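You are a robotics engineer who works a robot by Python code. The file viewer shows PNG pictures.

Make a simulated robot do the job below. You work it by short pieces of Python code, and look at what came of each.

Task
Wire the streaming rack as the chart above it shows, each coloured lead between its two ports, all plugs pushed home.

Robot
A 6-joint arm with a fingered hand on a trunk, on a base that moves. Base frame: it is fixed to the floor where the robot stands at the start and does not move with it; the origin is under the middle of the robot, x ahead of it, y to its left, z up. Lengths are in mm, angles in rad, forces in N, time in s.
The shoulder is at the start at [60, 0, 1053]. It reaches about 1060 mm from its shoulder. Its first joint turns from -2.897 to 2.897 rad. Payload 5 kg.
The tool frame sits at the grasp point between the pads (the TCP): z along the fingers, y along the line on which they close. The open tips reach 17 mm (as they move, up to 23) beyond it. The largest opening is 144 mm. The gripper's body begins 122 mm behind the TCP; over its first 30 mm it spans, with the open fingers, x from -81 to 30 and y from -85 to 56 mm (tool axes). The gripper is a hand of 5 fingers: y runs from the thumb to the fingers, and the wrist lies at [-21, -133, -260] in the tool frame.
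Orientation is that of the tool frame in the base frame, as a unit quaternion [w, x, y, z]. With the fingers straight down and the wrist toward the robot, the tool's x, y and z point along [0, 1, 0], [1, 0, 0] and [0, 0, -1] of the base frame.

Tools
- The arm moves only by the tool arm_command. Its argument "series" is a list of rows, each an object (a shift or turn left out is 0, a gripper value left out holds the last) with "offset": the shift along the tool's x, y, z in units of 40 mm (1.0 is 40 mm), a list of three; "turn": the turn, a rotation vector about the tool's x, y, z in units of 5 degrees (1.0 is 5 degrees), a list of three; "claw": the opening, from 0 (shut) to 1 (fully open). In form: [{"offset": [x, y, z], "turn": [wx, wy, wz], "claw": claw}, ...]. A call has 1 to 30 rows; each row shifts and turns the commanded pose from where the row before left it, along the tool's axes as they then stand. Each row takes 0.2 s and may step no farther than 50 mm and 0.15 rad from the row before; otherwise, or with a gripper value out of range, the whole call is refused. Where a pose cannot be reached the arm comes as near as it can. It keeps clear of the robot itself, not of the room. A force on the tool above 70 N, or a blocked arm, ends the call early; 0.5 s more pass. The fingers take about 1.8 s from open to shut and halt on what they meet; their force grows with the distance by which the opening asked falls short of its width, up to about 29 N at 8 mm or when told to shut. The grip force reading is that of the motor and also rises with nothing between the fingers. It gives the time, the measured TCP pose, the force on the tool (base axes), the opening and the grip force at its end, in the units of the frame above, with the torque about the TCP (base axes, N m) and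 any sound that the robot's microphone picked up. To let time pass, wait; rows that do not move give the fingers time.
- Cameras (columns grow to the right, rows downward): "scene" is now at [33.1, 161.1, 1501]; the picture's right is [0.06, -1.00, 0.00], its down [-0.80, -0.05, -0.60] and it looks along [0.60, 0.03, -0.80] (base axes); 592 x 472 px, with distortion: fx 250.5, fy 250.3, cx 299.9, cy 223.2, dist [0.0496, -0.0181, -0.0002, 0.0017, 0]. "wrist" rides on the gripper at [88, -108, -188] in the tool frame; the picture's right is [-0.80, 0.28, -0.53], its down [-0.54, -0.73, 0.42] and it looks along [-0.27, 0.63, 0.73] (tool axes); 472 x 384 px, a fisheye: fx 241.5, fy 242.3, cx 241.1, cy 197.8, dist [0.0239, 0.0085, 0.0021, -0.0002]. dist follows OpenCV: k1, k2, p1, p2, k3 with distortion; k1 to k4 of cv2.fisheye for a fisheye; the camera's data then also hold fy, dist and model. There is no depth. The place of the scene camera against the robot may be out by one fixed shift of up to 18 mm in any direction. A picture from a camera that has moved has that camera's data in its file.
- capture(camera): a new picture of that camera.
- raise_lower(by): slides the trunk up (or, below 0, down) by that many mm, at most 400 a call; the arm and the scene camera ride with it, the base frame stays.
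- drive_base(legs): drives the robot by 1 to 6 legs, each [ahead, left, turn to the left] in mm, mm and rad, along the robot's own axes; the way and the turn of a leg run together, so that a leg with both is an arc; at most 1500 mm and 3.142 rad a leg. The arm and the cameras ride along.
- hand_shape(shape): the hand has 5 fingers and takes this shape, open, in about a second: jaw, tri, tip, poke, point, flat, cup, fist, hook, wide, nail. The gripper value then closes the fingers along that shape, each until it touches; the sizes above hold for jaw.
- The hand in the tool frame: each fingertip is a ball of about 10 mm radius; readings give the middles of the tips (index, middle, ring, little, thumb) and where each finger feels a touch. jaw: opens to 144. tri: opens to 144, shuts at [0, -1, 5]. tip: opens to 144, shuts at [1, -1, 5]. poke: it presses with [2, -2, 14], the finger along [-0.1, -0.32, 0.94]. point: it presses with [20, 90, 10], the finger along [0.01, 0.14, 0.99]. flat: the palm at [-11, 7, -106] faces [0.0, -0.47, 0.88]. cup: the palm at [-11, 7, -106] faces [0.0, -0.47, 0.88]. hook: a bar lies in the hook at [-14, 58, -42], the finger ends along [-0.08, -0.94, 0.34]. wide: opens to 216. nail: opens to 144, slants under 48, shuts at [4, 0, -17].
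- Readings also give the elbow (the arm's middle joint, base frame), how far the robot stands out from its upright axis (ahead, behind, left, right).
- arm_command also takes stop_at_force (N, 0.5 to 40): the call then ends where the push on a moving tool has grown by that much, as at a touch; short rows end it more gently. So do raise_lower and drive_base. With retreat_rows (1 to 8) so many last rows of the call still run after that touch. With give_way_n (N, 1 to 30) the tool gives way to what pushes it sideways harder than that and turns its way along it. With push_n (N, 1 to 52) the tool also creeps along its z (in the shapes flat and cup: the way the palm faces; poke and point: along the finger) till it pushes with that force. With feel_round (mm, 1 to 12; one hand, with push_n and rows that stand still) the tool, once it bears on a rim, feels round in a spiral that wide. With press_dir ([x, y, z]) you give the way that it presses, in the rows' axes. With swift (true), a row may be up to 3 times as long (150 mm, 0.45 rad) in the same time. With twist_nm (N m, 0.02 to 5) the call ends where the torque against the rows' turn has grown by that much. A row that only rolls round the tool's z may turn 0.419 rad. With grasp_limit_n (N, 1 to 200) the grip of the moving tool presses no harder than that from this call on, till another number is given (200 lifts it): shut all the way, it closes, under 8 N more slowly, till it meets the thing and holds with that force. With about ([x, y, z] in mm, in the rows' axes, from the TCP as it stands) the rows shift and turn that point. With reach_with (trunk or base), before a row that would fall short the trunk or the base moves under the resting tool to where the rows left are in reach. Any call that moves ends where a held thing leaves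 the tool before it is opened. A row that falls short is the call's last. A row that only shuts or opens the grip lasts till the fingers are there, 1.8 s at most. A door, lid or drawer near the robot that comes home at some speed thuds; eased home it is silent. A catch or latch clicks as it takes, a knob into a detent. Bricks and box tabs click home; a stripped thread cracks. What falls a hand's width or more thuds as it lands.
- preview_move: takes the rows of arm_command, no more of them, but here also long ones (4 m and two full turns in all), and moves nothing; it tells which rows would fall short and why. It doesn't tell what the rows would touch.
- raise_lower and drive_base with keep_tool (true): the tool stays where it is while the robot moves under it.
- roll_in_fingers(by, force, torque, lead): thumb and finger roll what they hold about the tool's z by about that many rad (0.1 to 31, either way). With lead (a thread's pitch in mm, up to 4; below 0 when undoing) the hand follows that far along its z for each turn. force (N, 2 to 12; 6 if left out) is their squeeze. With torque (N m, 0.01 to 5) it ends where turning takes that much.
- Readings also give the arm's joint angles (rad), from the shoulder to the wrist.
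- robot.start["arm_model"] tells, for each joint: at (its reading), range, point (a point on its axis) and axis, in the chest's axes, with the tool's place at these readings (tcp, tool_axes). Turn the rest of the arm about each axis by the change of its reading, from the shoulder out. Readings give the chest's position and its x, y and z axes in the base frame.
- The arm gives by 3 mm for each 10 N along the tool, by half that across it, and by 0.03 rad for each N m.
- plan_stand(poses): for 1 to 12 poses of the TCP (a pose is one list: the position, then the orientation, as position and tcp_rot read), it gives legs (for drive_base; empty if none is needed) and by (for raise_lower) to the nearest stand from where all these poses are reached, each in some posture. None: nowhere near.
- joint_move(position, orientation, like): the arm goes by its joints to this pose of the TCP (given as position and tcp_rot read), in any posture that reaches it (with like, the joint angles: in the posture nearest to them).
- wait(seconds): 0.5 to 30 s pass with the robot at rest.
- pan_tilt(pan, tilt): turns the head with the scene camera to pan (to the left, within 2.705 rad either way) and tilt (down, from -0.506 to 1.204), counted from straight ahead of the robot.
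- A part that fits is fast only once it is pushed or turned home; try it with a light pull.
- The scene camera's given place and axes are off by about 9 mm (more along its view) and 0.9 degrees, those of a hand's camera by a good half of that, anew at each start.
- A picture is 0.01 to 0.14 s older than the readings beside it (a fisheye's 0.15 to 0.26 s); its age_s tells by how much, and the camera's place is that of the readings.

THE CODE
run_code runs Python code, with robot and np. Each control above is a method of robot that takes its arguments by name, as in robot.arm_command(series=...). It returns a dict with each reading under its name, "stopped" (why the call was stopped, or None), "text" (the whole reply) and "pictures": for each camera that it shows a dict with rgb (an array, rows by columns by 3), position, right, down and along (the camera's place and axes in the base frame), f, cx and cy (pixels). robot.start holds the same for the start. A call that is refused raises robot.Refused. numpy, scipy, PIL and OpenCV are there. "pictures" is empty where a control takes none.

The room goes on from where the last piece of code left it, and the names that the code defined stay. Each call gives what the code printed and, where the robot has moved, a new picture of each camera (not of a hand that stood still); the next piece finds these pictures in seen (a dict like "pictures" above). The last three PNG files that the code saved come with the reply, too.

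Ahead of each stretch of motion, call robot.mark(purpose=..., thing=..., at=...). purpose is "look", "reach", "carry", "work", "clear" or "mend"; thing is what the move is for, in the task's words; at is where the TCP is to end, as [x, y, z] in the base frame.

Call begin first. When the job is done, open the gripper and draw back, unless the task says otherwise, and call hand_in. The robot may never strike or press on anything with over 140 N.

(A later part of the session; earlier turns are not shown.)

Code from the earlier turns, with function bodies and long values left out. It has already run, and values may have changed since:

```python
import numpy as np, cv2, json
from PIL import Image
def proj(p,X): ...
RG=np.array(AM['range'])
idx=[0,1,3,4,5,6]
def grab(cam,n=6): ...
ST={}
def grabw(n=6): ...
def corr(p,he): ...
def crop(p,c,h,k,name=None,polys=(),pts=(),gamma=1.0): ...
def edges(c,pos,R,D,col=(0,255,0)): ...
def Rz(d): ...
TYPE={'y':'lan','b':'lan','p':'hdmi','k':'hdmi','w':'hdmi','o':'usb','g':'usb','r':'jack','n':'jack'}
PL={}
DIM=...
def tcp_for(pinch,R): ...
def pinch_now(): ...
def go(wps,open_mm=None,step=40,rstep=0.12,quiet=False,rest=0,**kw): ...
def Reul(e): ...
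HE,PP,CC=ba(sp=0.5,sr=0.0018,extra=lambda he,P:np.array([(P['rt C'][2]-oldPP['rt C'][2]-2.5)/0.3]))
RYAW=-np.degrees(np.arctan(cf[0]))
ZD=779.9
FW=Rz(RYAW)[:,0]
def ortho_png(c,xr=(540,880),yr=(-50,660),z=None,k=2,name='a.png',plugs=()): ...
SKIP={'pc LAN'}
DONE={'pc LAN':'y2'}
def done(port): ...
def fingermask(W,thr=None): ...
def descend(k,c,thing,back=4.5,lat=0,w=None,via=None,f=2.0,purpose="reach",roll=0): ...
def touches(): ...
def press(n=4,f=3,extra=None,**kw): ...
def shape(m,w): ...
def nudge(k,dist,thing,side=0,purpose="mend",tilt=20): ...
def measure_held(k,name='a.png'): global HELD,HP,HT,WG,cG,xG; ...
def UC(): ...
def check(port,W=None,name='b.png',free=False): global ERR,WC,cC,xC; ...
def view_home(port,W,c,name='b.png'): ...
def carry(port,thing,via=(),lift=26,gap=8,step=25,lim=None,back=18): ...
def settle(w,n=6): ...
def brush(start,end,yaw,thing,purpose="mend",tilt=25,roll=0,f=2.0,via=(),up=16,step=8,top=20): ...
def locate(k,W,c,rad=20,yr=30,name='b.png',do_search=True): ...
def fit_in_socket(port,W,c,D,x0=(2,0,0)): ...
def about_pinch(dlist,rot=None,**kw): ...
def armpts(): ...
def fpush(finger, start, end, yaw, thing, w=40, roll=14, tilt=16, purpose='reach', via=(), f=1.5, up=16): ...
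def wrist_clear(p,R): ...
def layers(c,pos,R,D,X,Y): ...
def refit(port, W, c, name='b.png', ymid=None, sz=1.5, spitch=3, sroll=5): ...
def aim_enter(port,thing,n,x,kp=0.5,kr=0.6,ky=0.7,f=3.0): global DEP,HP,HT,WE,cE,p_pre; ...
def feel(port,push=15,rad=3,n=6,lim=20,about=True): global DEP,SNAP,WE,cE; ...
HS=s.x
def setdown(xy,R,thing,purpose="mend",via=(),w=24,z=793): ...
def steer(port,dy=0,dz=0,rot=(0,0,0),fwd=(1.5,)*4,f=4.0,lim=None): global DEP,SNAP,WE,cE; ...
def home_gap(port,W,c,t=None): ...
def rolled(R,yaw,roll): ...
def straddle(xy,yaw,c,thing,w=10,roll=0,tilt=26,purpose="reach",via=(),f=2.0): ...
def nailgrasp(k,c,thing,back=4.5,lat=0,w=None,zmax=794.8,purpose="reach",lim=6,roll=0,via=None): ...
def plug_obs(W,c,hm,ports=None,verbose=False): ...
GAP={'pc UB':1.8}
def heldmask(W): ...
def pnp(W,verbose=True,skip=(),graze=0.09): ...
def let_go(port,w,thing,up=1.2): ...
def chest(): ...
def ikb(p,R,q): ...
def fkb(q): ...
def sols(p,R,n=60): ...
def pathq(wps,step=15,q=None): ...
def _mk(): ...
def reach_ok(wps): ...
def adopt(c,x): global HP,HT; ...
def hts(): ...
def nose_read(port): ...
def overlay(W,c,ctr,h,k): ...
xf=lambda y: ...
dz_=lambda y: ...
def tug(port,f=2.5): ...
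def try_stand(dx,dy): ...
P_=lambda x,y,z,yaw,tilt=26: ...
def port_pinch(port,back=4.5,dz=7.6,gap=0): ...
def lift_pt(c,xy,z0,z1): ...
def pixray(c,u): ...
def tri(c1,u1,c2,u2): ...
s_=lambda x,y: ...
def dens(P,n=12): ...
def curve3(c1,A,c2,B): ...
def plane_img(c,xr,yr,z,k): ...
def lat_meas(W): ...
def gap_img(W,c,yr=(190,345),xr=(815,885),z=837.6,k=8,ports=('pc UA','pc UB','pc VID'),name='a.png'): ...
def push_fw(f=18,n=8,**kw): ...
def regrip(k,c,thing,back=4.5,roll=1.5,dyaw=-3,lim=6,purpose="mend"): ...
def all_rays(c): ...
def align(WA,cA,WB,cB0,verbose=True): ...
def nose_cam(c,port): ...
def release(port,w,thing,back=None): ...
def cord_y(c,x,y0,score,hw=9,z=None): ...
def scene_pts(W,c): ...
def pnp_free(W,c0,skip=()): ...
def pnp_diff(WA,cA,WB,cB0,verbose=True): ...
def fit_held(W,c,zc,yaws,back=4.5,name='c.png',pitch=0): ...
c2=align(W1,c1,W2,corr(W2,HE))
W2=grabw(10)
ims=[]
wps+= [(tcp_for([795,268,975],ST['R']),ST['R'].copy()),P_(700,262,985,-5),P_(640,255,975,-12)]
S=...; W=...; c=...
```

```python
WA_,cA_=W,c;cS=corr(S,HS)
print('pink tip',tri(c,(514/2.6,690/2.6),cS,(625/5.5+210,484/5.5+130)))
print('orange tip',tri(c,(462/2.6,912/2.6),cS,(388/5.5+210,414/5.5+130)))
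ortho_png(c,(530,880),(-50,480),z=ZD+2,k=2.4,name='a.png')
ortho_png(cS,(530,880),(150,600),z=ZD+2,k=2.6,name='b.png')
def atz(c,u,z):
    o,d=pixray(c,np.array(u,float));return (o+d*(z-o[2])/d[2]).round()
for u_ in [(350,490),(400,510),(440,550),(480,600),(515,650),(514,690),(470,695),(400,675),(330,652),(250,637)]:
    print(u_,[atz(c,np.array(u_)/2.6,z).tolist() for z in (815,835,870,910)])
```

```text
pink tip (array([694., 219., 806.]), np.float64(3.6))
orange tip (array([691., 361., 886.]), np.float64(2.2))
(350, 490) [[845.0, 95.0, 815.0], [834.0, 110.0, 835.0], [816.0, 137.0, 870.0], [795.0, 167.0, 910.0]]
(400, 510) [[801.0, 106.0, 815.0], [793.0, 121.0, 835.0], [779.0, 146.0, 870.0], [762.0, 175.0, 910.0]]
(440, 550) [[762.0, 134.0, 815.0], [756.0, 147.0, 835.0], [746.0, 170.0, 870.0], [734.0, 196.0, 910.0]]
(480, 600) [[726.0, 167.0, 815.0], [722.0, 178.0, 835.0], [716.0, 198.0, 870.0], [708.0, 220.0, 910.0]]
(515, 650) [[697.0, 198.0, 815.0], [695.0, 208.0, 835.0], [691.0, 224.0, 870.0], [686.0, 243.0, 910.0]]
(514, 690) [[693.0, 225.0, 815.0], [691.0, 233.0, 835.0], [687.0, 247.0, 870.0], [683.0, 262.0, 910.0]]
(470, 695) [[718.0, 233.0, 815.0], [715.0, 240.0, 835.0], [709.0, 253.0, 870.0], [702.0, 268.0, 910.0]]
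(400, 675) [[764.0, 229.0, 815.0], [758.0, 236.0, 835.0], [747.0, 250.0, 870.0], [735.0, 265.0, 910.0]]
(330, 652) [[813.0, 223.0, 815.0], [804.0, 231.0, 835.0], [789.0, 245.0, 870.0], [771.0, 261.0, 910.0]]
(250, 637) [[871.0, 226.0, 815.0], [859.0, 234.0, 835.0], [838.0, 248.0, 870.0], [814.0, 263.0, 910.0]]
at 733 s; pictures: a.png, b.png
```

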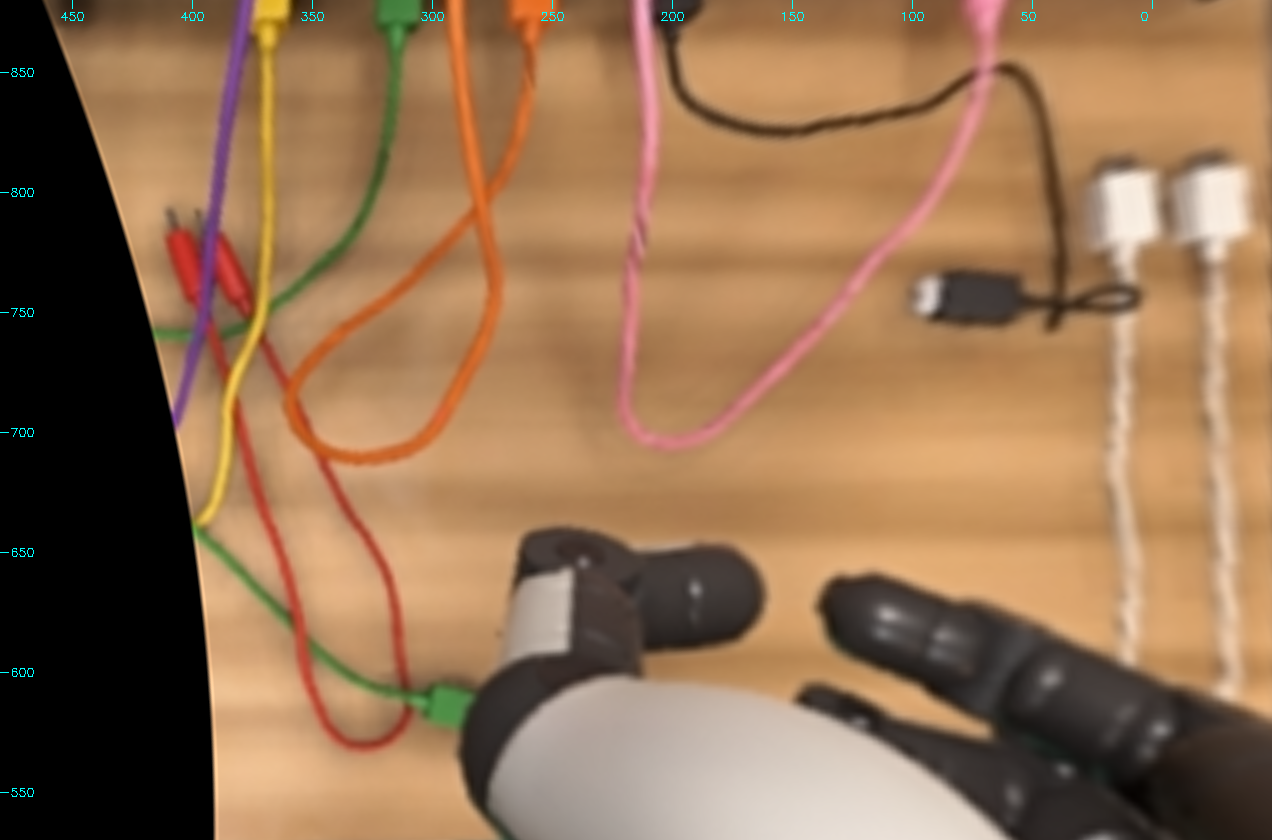

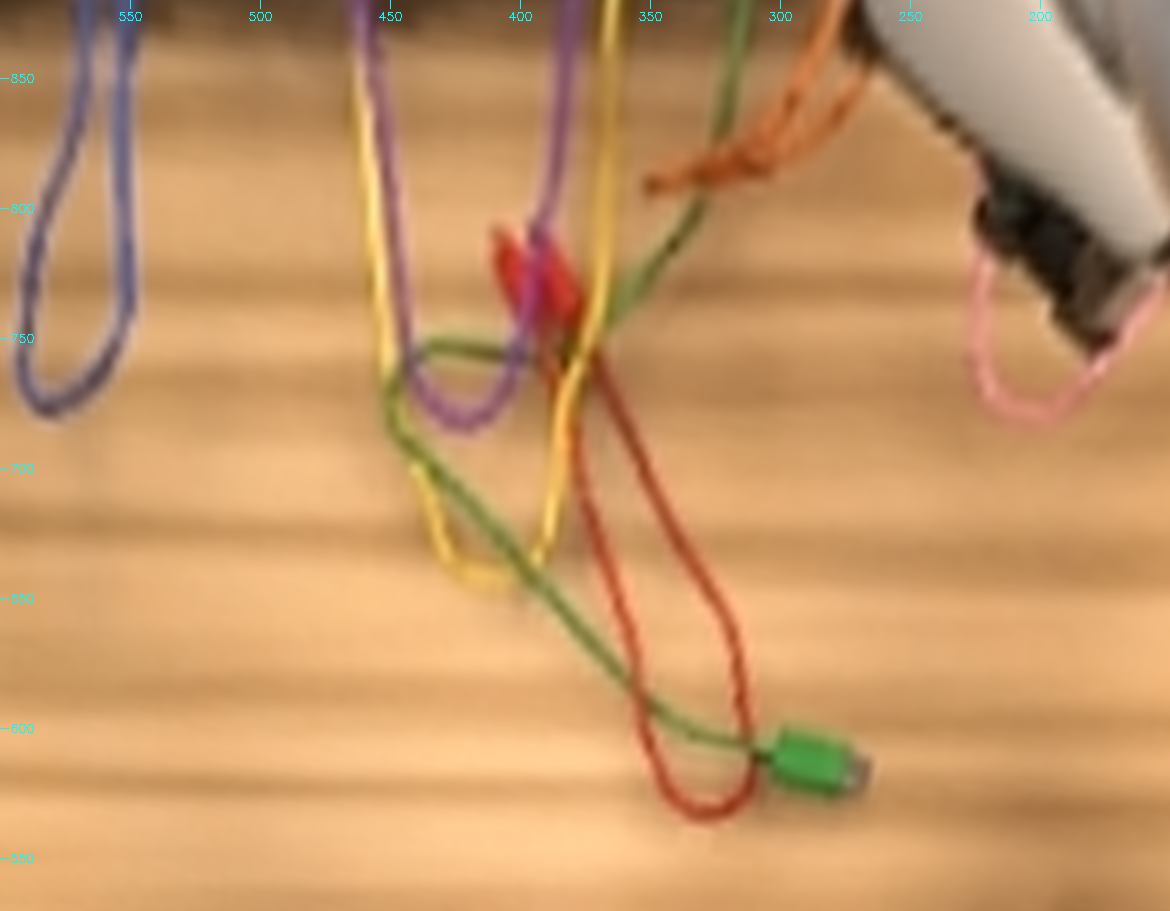

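```python
red=lambda o:o[...,0]-o[...,1]-0.3*o[...,2]
print([(x,round(cord_y(c,x,y0,red),1)) for x,y0 in ((600,353),(635,360),(650,364),(665,369),(680,374))])
print([(x,round(cord_y(c,x,y0,red),1)) for x,y0 in ((605,312),(630,314),(650,321),(665,331),(680,340))])
for yw in (15,):
    print(reach_ok([P_(630,340,900,8),P_(635,360,835,yw),P_(658,367,792,yw),P_(565,345,800,yw)]))
    print(reach_ok([P_(630,340,900,8),P_(635,360,835,yw),P_(658,367,792,yw),P_(545,340,800,yw)]))
for yw in (45,60,75,90):
    print(yw,reach_ok([P_(630,320,900,8),P_(630,320,830,yw)]))
```

```text
[(600, 352.6), (635, 358.9), (650, 363.6), (665, 369.4), (680, 374.3)]
[(605, 313.2), (630, 316.1), (650, 323.7), (665, 333.7), (680, 341.9)]
ik err 0.0 margins [2.32 1.43 0.07 1.45 1.42 0.37] end [-0.55 -0.02  0.    2.5  -1.4   0.98  2.64]
True
ik err 0.0 margins [2.3  1.4  0.01 1.45 1.42 0.36] end [-0.57 -0.07  0.    2.55 -1.4   0.99  2.64]
True
ik err 0.0 margins [2.45 1.35 0.07 1.31 1.42 0.63] end [-0.15 -0.1   0.    2.49 -1.56  0.33  2.37]
45 True
ik err 0.0 margins [2.46 1.31 0.08 1.39 1.43 0.77] end [ 0.   -0.1   0.    2.49 -0.17 -0.02  0.85]
60 True
ik err 0.0 margins [2.46 1.29 0.09 1.23 1.43 0.77] end [ 0.14 -0.04  0.    2.43 -1.59 -0.32  2.14]
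["would fall short: row 10, 11, 12 (row 10: the arm can't take that pose from this posture; short by 6.0 mm and 0.087 rad; another posture of the arm reaches the last pose; with reach_with the robot looks for a place from which the rows are in reach)"]
75 False
ik err 0.0 margins [2.45 1.28 0.1  1.6  1.44 0.79] end [ 0.23  0.05  0.    2.32  1.14  0.6  -1.32]
["would fall short: row 10, 11, 12, 13, 14 (row 10: the arm can't take that pose from this posture; short by 2.0 mm and 0.052 rad; another posture of the arm reaches the last pose; with reach_with the robot looks for a place from which the rows are in reach)"]
90 False
at 733 s; pictures: scene, wrist
```

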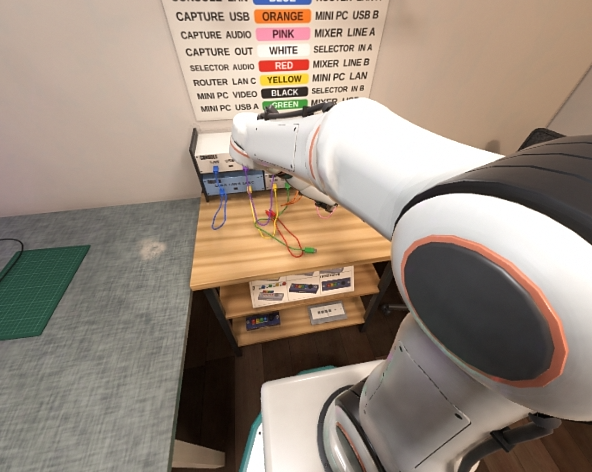

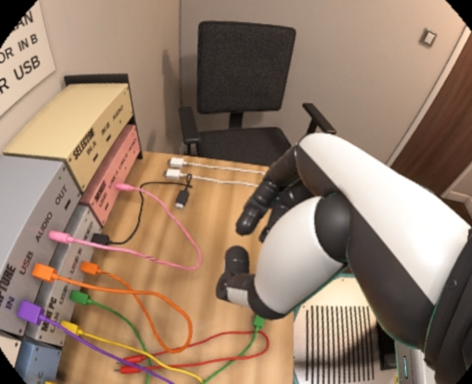

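```python
wps=[P_(622,320,920,4),P_(625,355,860,13),P_(642,363,828,15)]
if reach_ok(wps):
    robot.mark(purpose="reach",thing="red lead",at=wps[-1][0].round().tolist())
    go(wps,open_mm=13,step=30,rest=3)
    W=grabw(6);c=pnp(W,skip=SKIP)
    ortho_png(c,(560,800),(270,490),z=ZD+2,k=4,name='a.png')
    crop(W,(220,250),(130,110),4,'b.png')
```

```text
ik err 0.0 margins [2.38 1.41 0.3  1.52 1.41 0.54] end [-0.48  0.11  0.    2.26 -1.35  1.    2.47]
t 735.5 pinch [642.  361.8 827.9] tilt 25.8 yaw 14.8 roll 0.6 F [0.4, 0.5, 0.1] open 13.1 gf 0.1 tips [4.2, 16.5, -14.7] [3.1, -17.9, -17.4] stop None
    mean force: [0.14, 0.01, -0.48]
pnp n 13 shift px [0.79 1.  ] d [-1.  -1.2  0.6] [ 2.3 -1.6 -0.8] rms 0.05
at 736 s; pictures: scene, wrist, a.png, b.png
```

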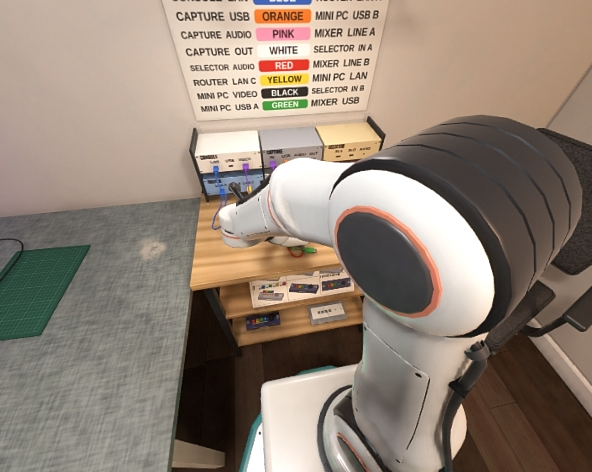

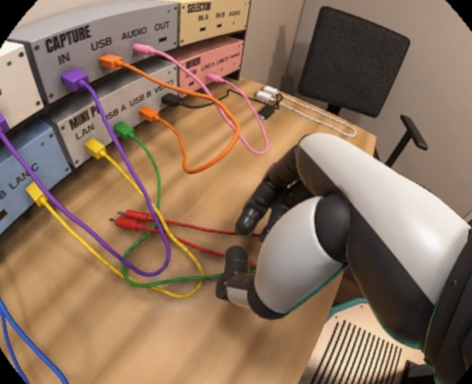

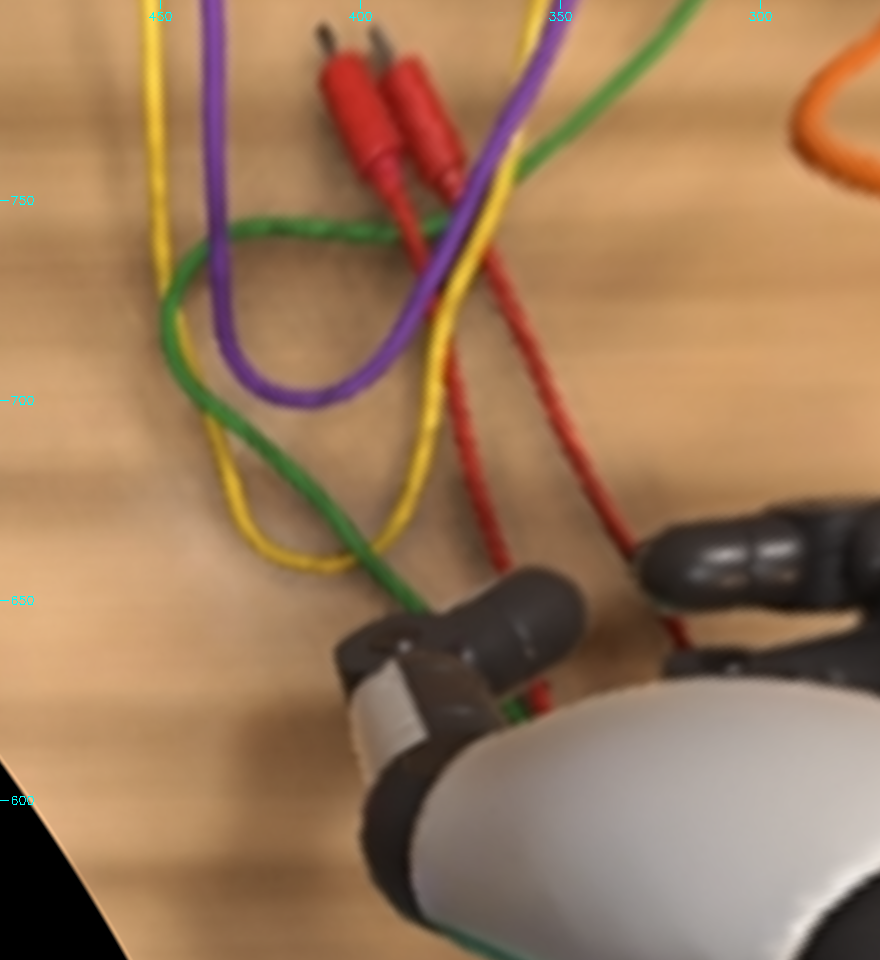

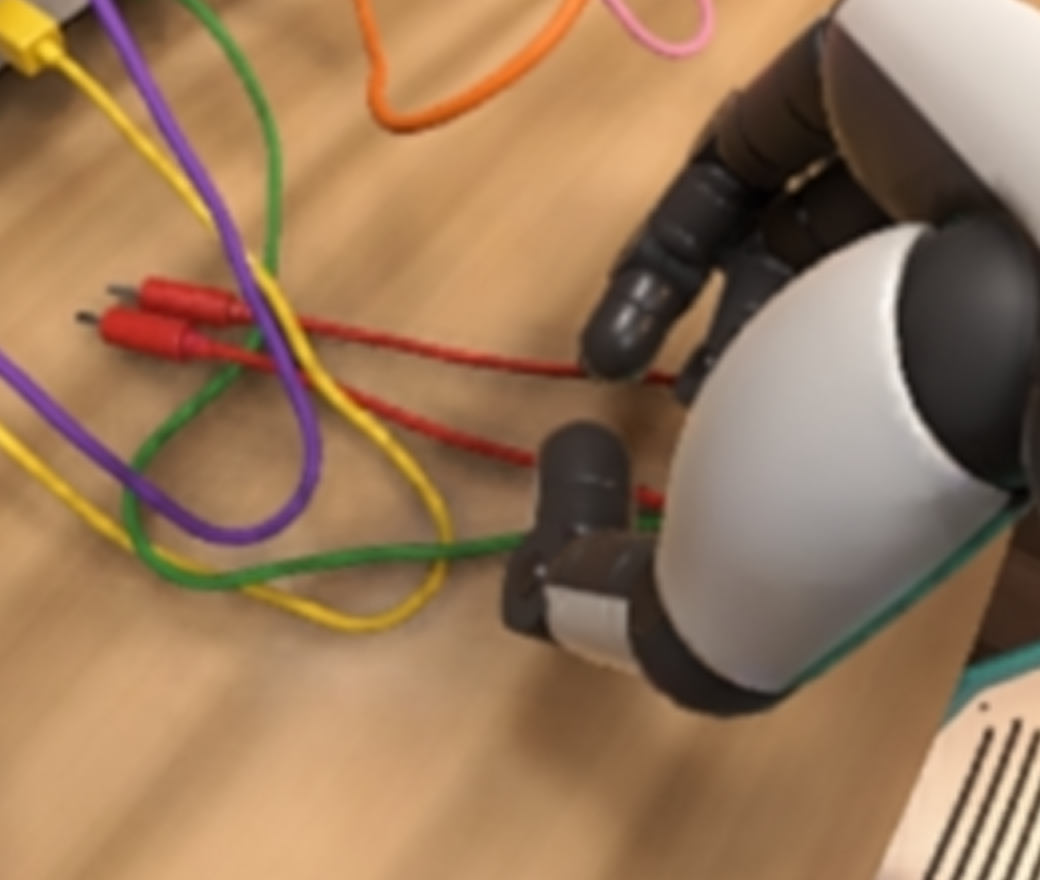

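```python
print([(x,round(cord_y(c,x,y0,red,z=ZD+3),1)) for x,y0 in ((662,366),(675,370),(690,374))])
straddle((655,363.5),15,c,"red lead",w=12,f=2.8)
if pinch_now()[2]<794.5:
    r=press(5,f=3.5,extra={'claw':0},grasp_limit_n=6);touches()
W=grabw(4);crop(W,(220,250),(100,80),5,'b.png')
```

```text
[(662, 366.0), (675, 370.3), (690, 374.2)]
ik err 0.0 margins [2.4  1.68 0.32 1.45 1.92 0.42] end [-0.47  0.21  0.    2.24 -1.41  0.94  2.58]
t 738.2 pinch [655.8 364.3 791.6] tilt 26.0 yaw 14.7 roll 0.1 F [0.6, -0.7, 1.1] open 11.9 gf 0.0 tips [4.2, 16.5, -14.7] [3.3, -17.0, -17.6] stop stopped in row 9: the force on the tool changed by as much as was asked; the commanded pose now lies on the row's line, as far along as the tool got
    stopped in row 9: the force on the tool changed by as much as was asked; the commanded pose now lies on the row's line, as far along as the tool got
t 740.5 pinch [655.2 362.8 792.2] tilt 26.0 yaw 14.7 roll 0.1 F [-0.6, 1.5, 1.8] open 0.1 gf 6.0 tips [4.2, 6.4, -15.1] [3.4, -10.8, -18.0] stop None
    mean force: [-0.48, 0.98, 2.68]
    torque: [0.03, -0.02, 0.0]
    touch: [-, -, -, -, [-1.8, -8.3, -7.2]]
   thumb [653.3 370.5 781. ]
at 741 s; pictures: scene, wrist, b.png
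```

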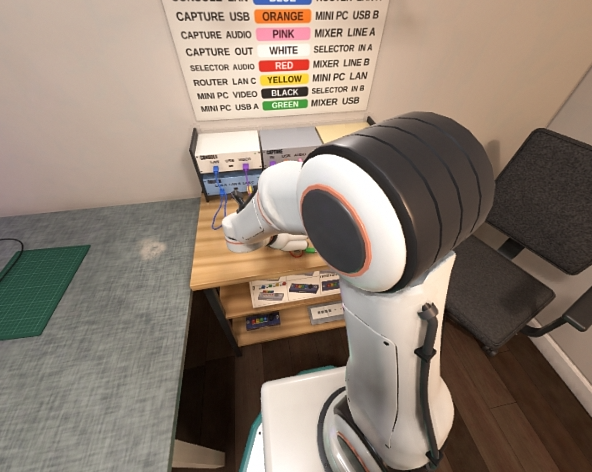

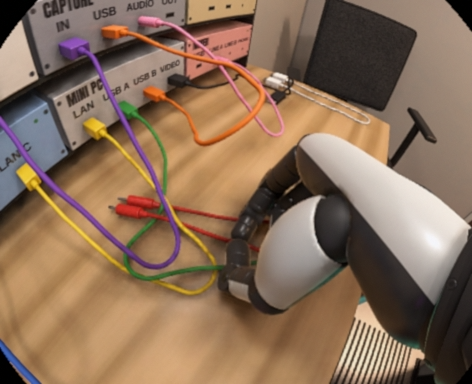

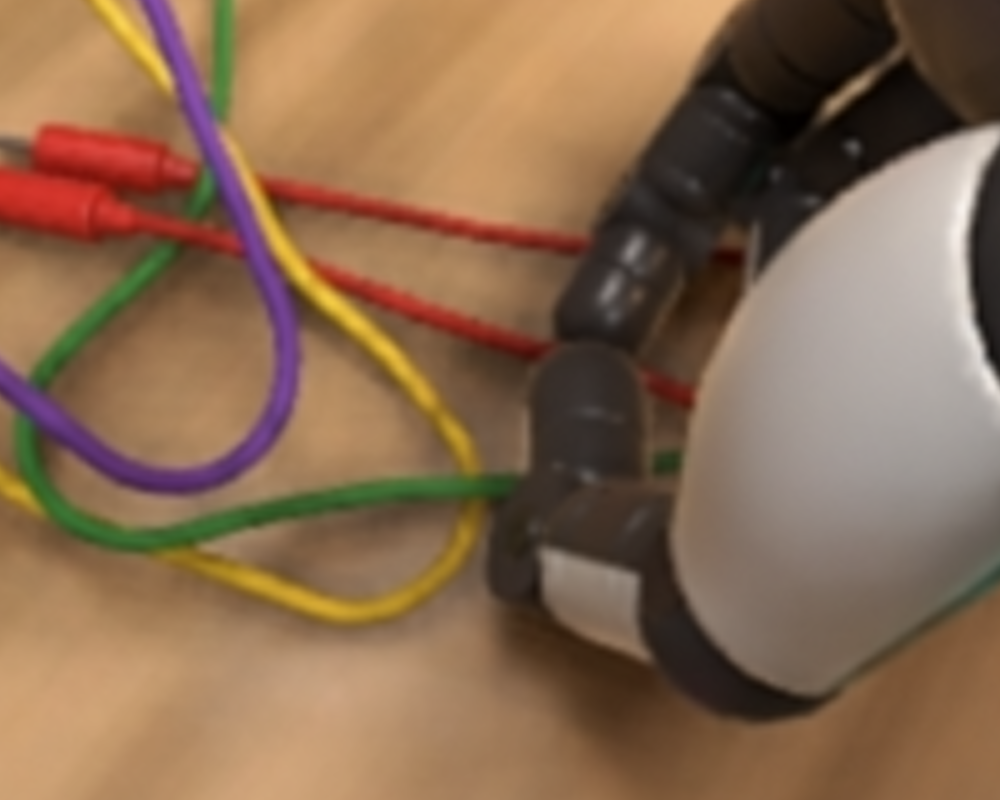

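```python
R=ST['R'].copy()
wps=[(tcp_for([652,362,800],R),R),(tcp_for([590,347,804],R),R)]
if reach_ok(wps):
    robot.mark(purpose="work",thing="red lead",at=wps[-1][0].round().tolist())
    go(wps,step=12,stop_at_force=3.2,rest=1)
W=grabw(6);c=pnp(W,skip=SKIP)
ortho_png(c,(540,800),(250,490),z=ZD+3,k=3.6,name='a.png');crop(W,(200,230),(120,90),4.5,'b.png')
S=grab('scene',6);crop(S,(290,230),(65,45),8,'c.png')
```

```text
ik err 0.0 margins [2.35 1.5  0.14 1.46 1.89 0.4 ] end [-0.51  0.03  0.    2.43 -1.4   0.97  2.6 ]
t 743.9 pinch [590.2 346.5 802.2] tilt 26.0 yaw 14.7 roll 0.1 F [0.1, -0.5, 0.0] open 0.1 gf 3.0 tips [4.2, 6.4, -15.1] [4.1, -12.9, -16.3] stop None
pnp n 8 shift px [0.32 2.06] d [ 0.1 -2.2 -0.2] [ 0.4 -2.6  1.2] rms 0.11
at 744 s; pictures: scene, wrist, a.png, b.png, c.png
```

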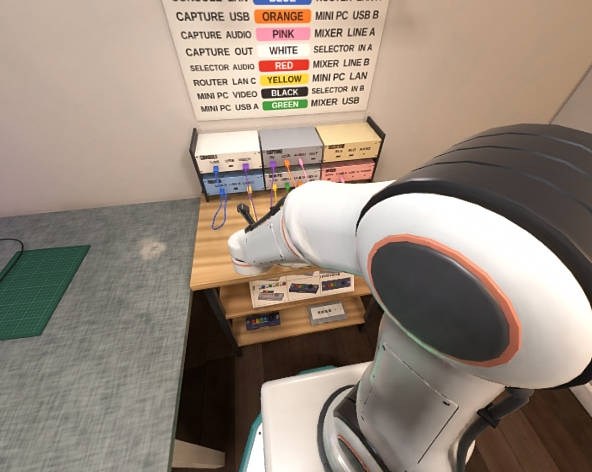

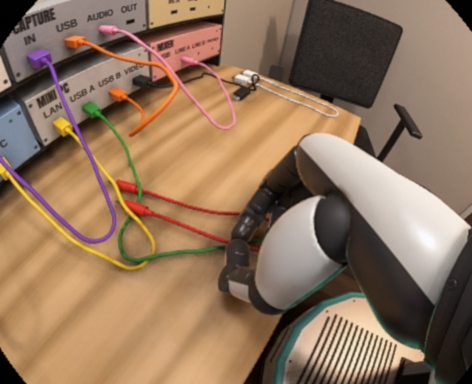

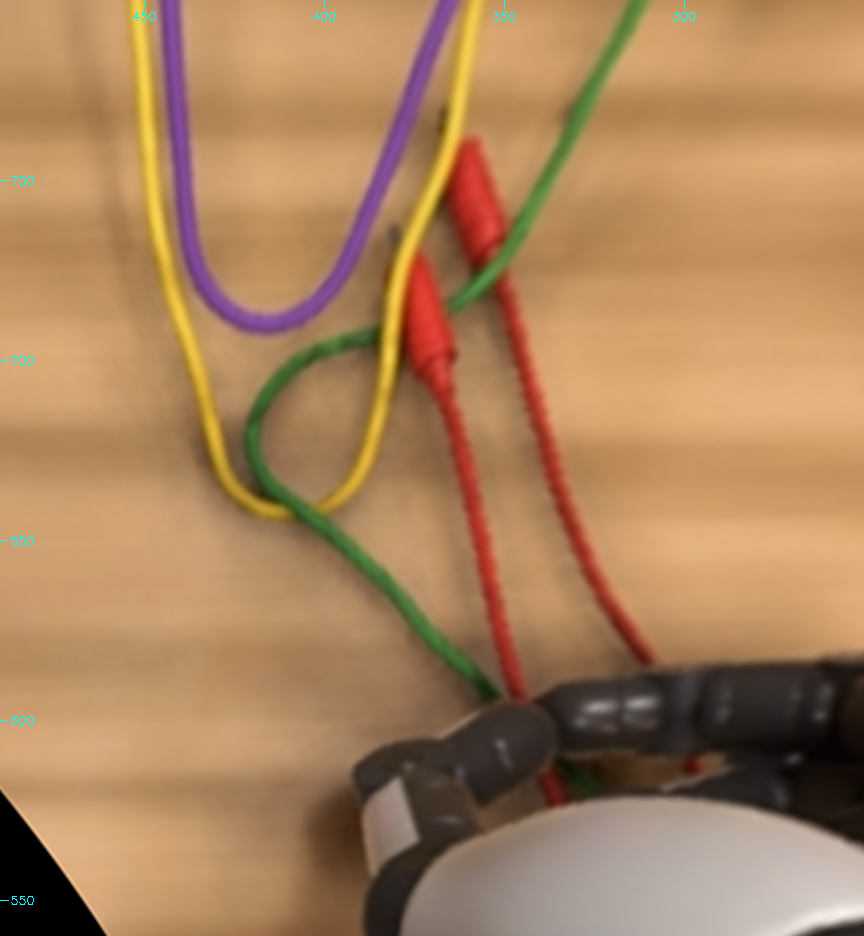

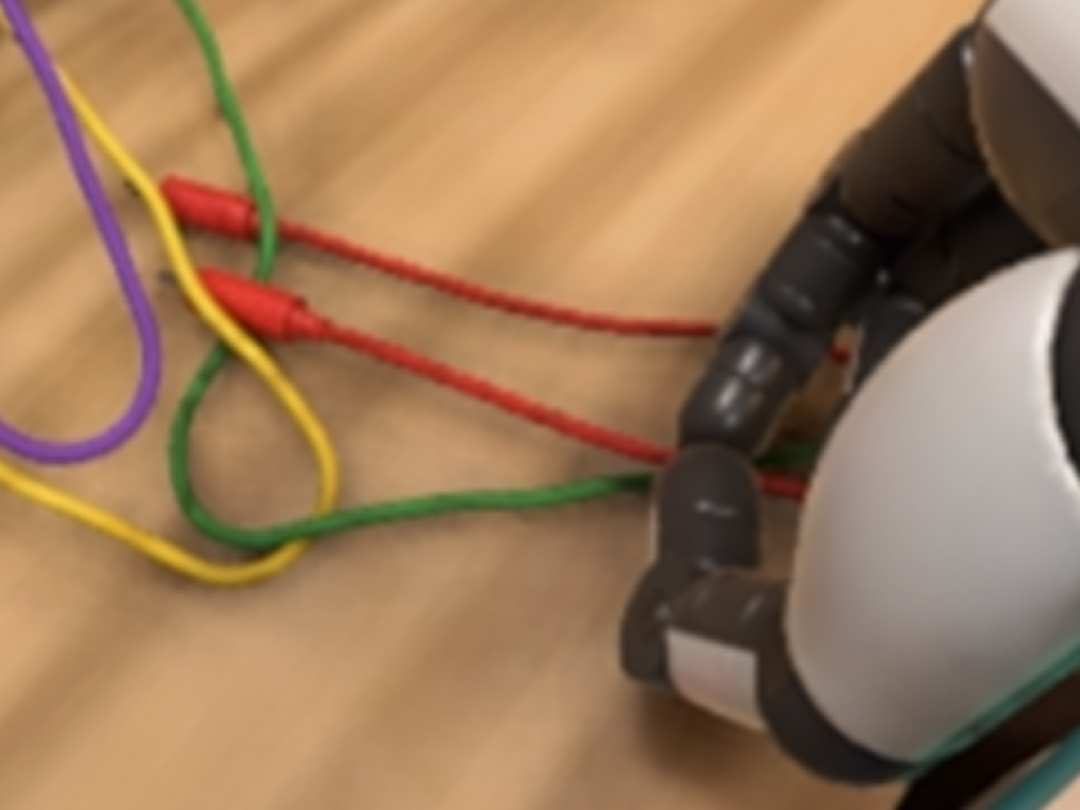

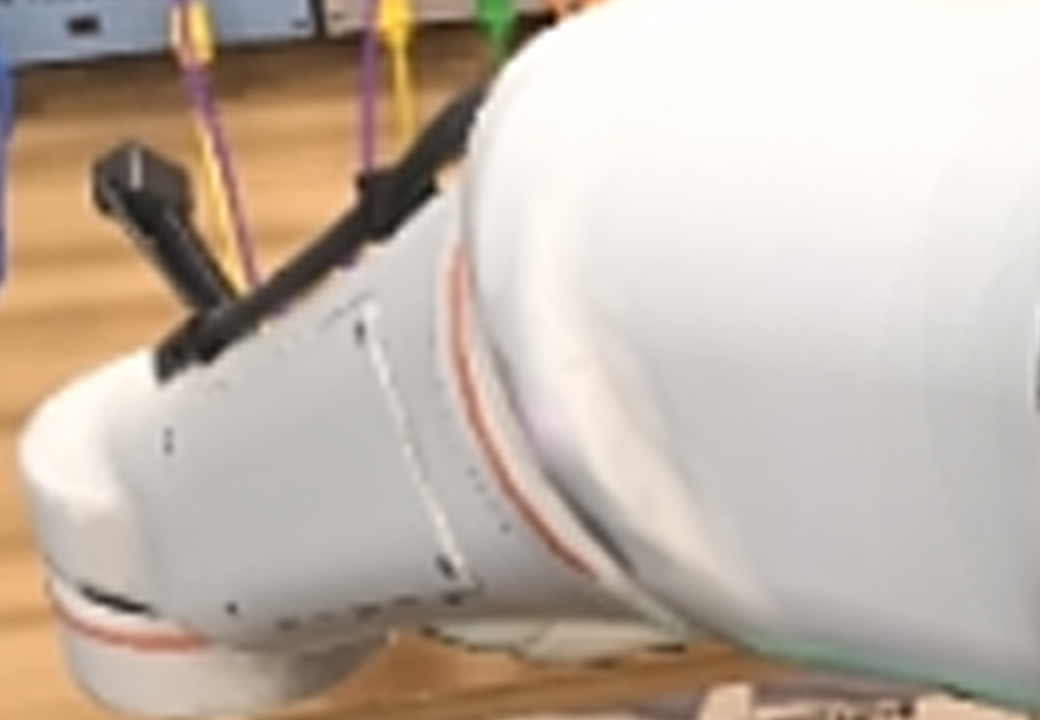

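```python
wps=[P_(540,334,802,11,tilt=16)]
if reach_ok(wps):
    robot.mark(purpose="work",thing="red lead",at=wps[-1][0].round().tolist())
    go(wps,step=12,stop_at_force=3.2,rest=1)
W=grabw(6);c=pnp(W,skip=SKIP)
ortho_png(c,(520,800),(230,490),z=ZD+3,k=3.6,name='a.png');crop(W,(200,230),(120,90),4.5,'b.png')
```

```text
ik err 0.0 margins [2.33 1.45 0.14 1.66 1.74 0.68] end [-0.53 -0.02  0.    2.43 -1.2   1.12  2.33]
t 747.4 pinch [539.3 334.2 802.6] tilt 16.0 yaw 11.2 roll -0.3 F [0.3, 0.1, -0.6] open 0.1 gf 3.1 tips [4.2, 6.4, -15.1] [4.1, -12.9, -16.3] stop None
pnp n 4 shift px [0.32 1.88] d [-0.2 -1.2 -0.3] [ 1.7 -1.7  1. ] rms 0.53
at 747 s; pictures: scene, wrist, a.png, b.png
```

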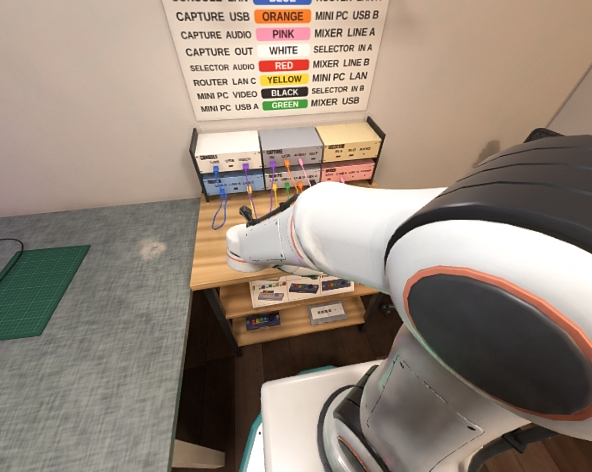

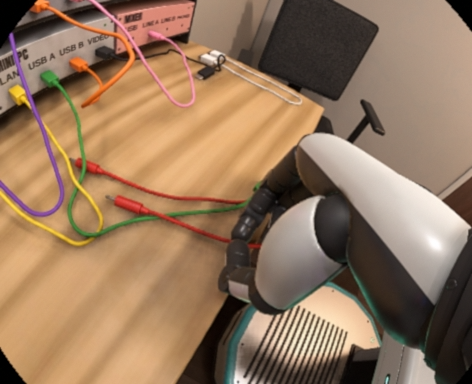

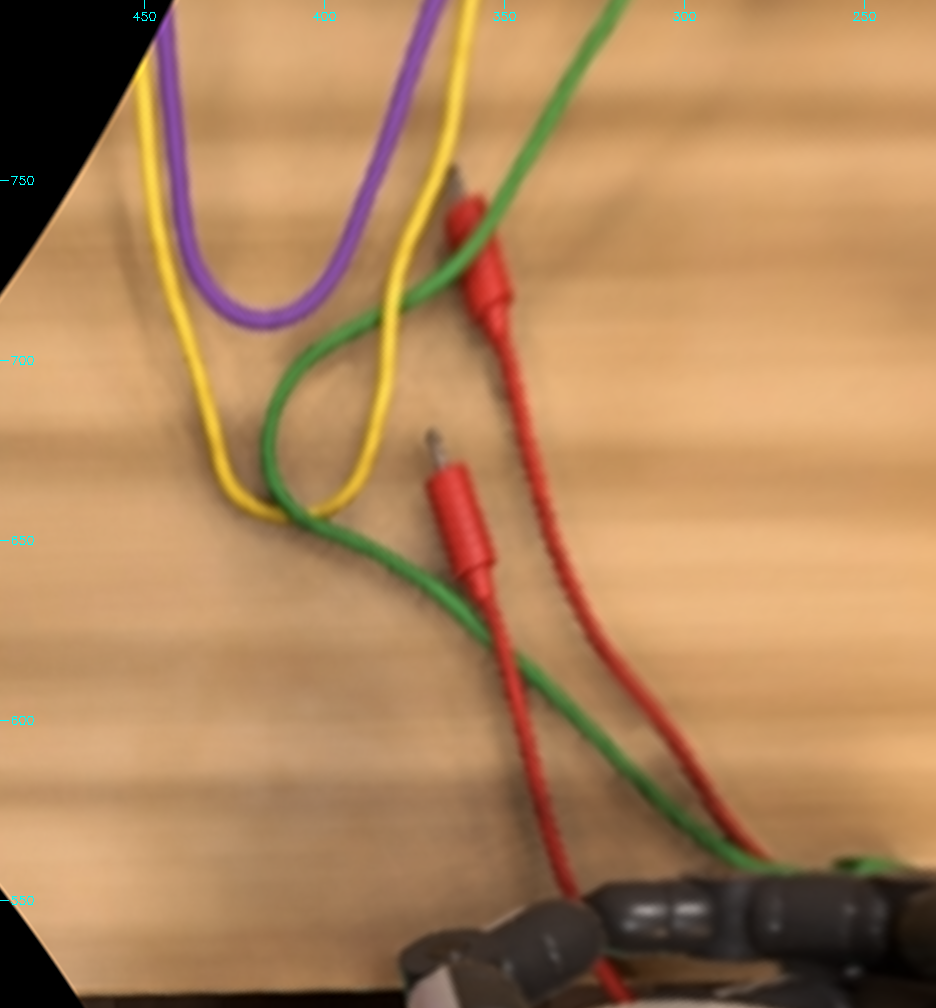

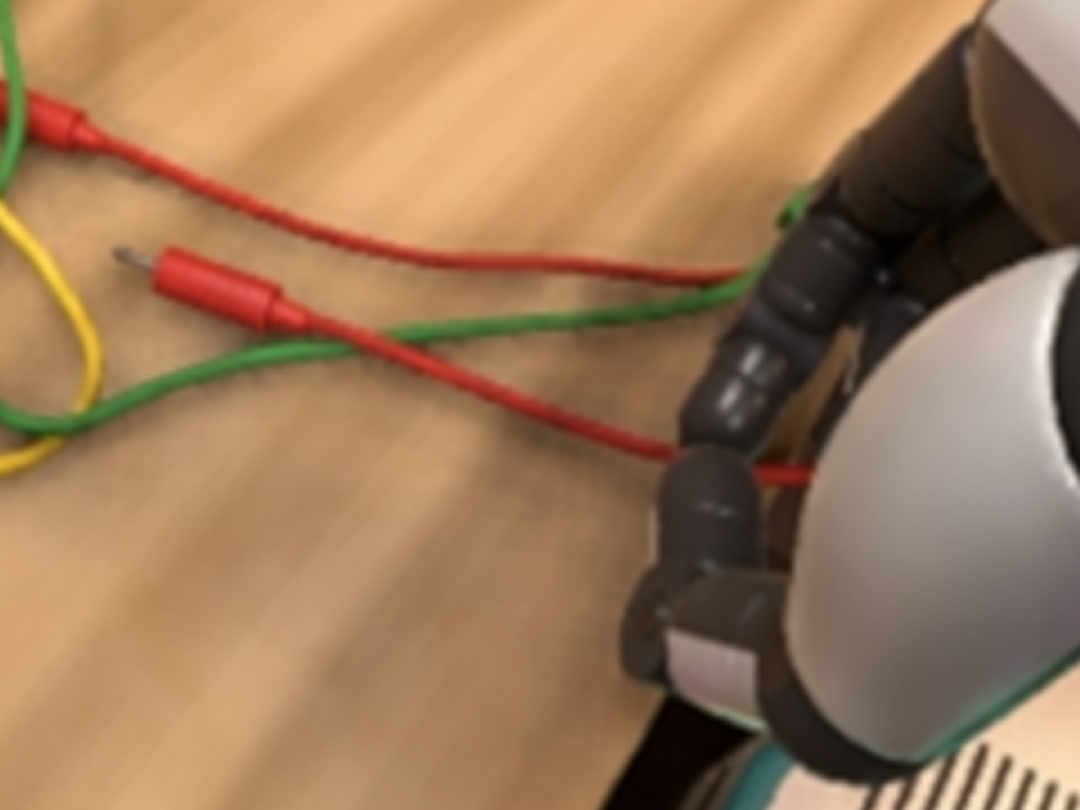

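```python
wps=[P_(540,350,828,3,tilt=16),P_(538,410,832,-22,tilt=18),P_(538,470,822,-42,tilt=20)]
if reach_ok(wps):
    robot.mark(purpose="work",thing="red lead",at=wps[-1][0].round().tolist())
    go(wps,step=16,rstep=.1,rest=2)
W=grabw(6);c=pnp(W,skip=SKIP)
ortho_png(c,(480,800),(200,540),z=ZD+3,k=3,name='a.png');crop(W,(200,190),(150,130),3.6,'b.png')
S=grab('scene',6);crop(S,(285,235),(75,55),7,'c.png')
```

```text
ik err 0.0 margins [2.14 1.46 0.2  1.7  0.93 0.37] end [-0.72  0.47  0.    1.73 -0.98  1.94  2.63]
t 750.7 pinch [538.7 470.  819.8] tilt 20.1 yaw -42.0 roll -0.1 F [0.9, -0.3, 0.3] open 0.1 gf 3.4 tips [4.2, 6.4, -15.1] [4.1, -12.9, -16.3] stop None
    mean force: [0.13, -0.11, -0.18]
pnp: too few
at 751 s; pictures: scene, wrist, a.png, b.png, c.png
```

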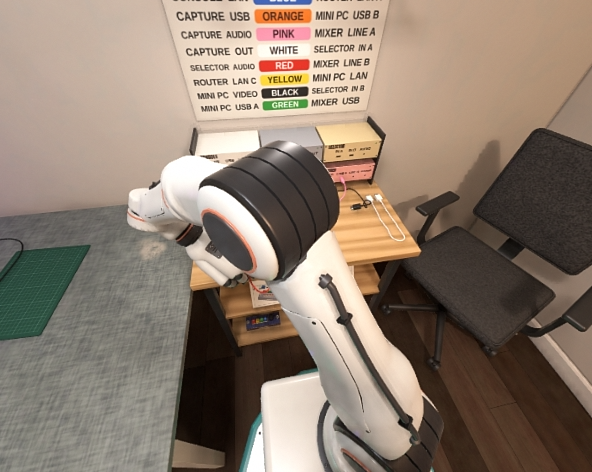

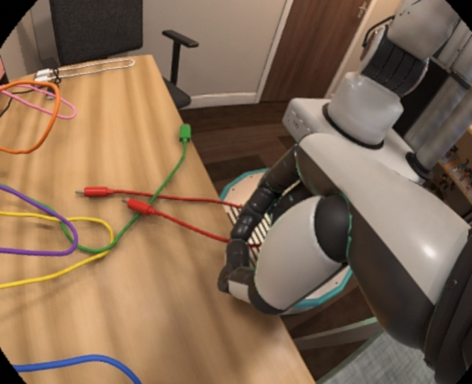

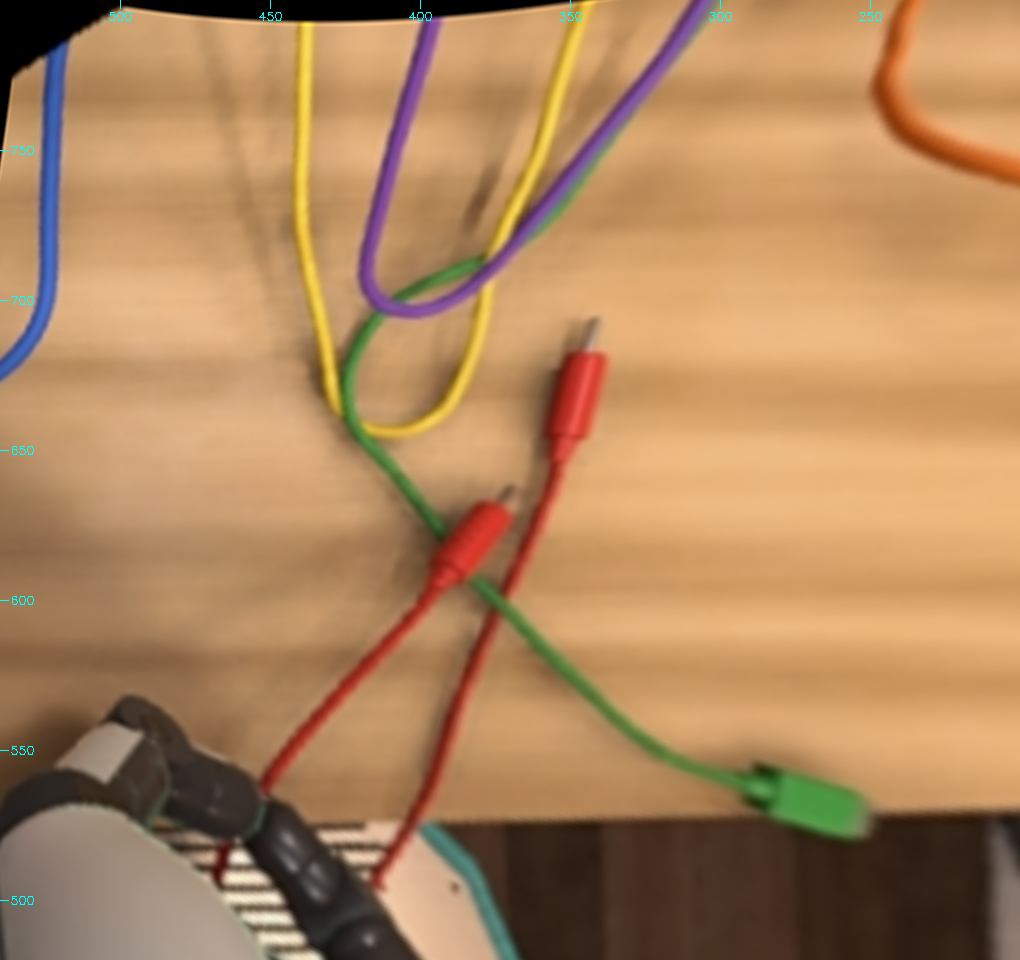

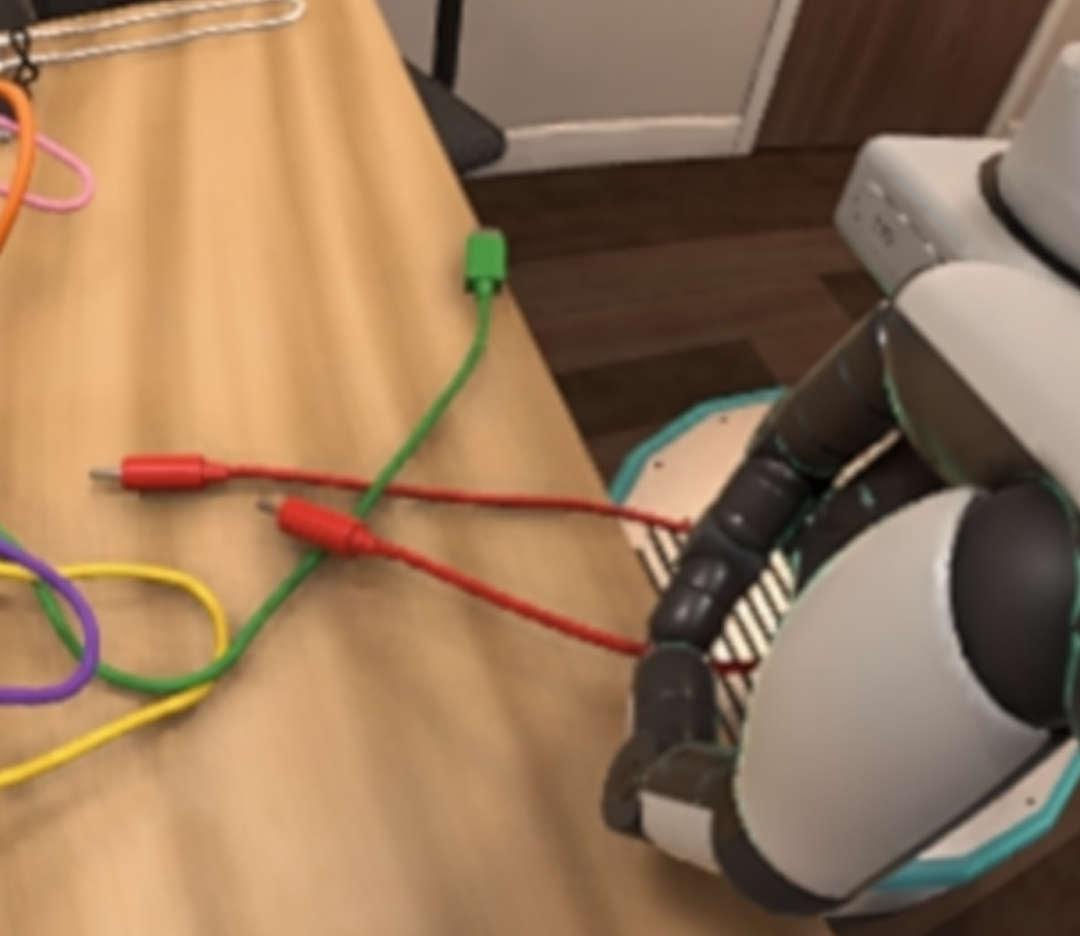

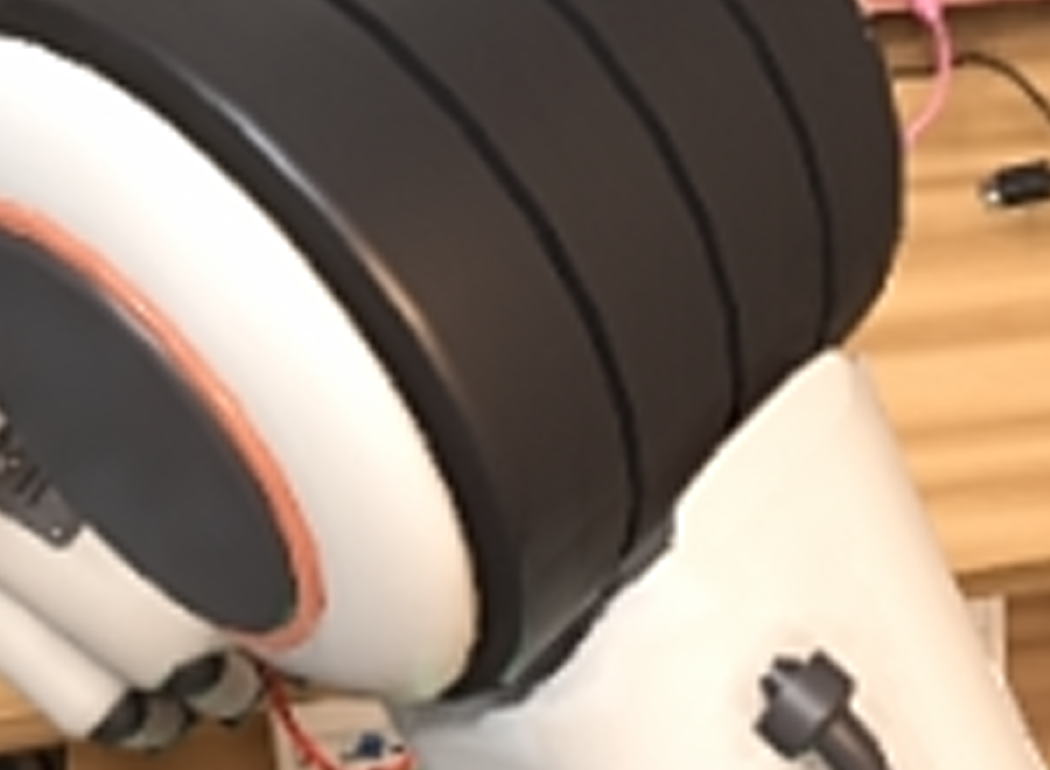

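```python
PL['g2']={**PL.get('g2',{}),'pos':np.array([533,268,ZD+4]),'yaw':-107}
locate('g2',W,c,rad=8,yr=15)
print(PL['g2'],RG[idx],DIM['usb'])
for yw in (-95,-100,-104,-108):
    print(yw,reach_ok([P_(560,400,880,-60),P_(535,275,830,yw),P_(535,273,791,yw)]))
```

```text
search g2 score 0.86 [ 532.  270. -106.]
g2 [ 533.6  274.2  783.9 -107. ] moved [ 0.6  0.8  0.  -1. ] rms 6.8
{'pos': array([533.59479382, 274.20229482, 783.90071587]), 'yaw': np.float64(-107.00518926874574)} [[-2.86234  2.86234]
 [-1.46608  2.05949]
 [ 0.03491  2.56563]
 [-2.86234  2.86234]
 [-2.86234  2.86234]
 [-3.00197  3.00197]] {'L': 27.5, 'W': 15, 'H': 8, 'l': 8.1, 'w': 12, 'h': 4.5, 'lr': 8, 'dr': 5.5}
ik err 0.0 margins [2.18 1.52 0.82 1.79 0.69 0.  ] end [-0.2   0.54  0.    1.74 -0.81  1.98  3.  ]
-95 True
ik err 3.7 margins [2.18 1.5  0.85 1.79 0.69 0.  ] end [-0.17  0.56  0.    1.7  -0.79  2.02  3.  ]
-100 True
ik err 7.3 margins [2.18 1.48 0.85 1.8  0.68 0.  ] end [-0.15  0.58  0.    1.67 -0.77  2.06  3.  ]
['would fall short: row 10 (row 10: joint 6 at its end (1 is at the shoulder); short by 12.0 mm and 0.017 rad; another posture of the arm reaches the last pose; with reach_with the robot looks for a place from which the rows are in reach)']
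-104 False
ik err 11.2 margins [2.18 1.46 0.85 1.79 0.67 0.  ] end [-0.12  0.6   0.    1.65 -0.76  2.09  3.  ]
['would fall short: row 10, 11 (row 10: joint 6 at its end (1 is at the shoulder); short by 9.0 mm and 0.035 rad; another posture of the arm reaches the last pose; with reach_with the robot looks for a place from which the rows are in reach)']
-108 False
at 751 s; pictures: scene, wrist, b.png
```

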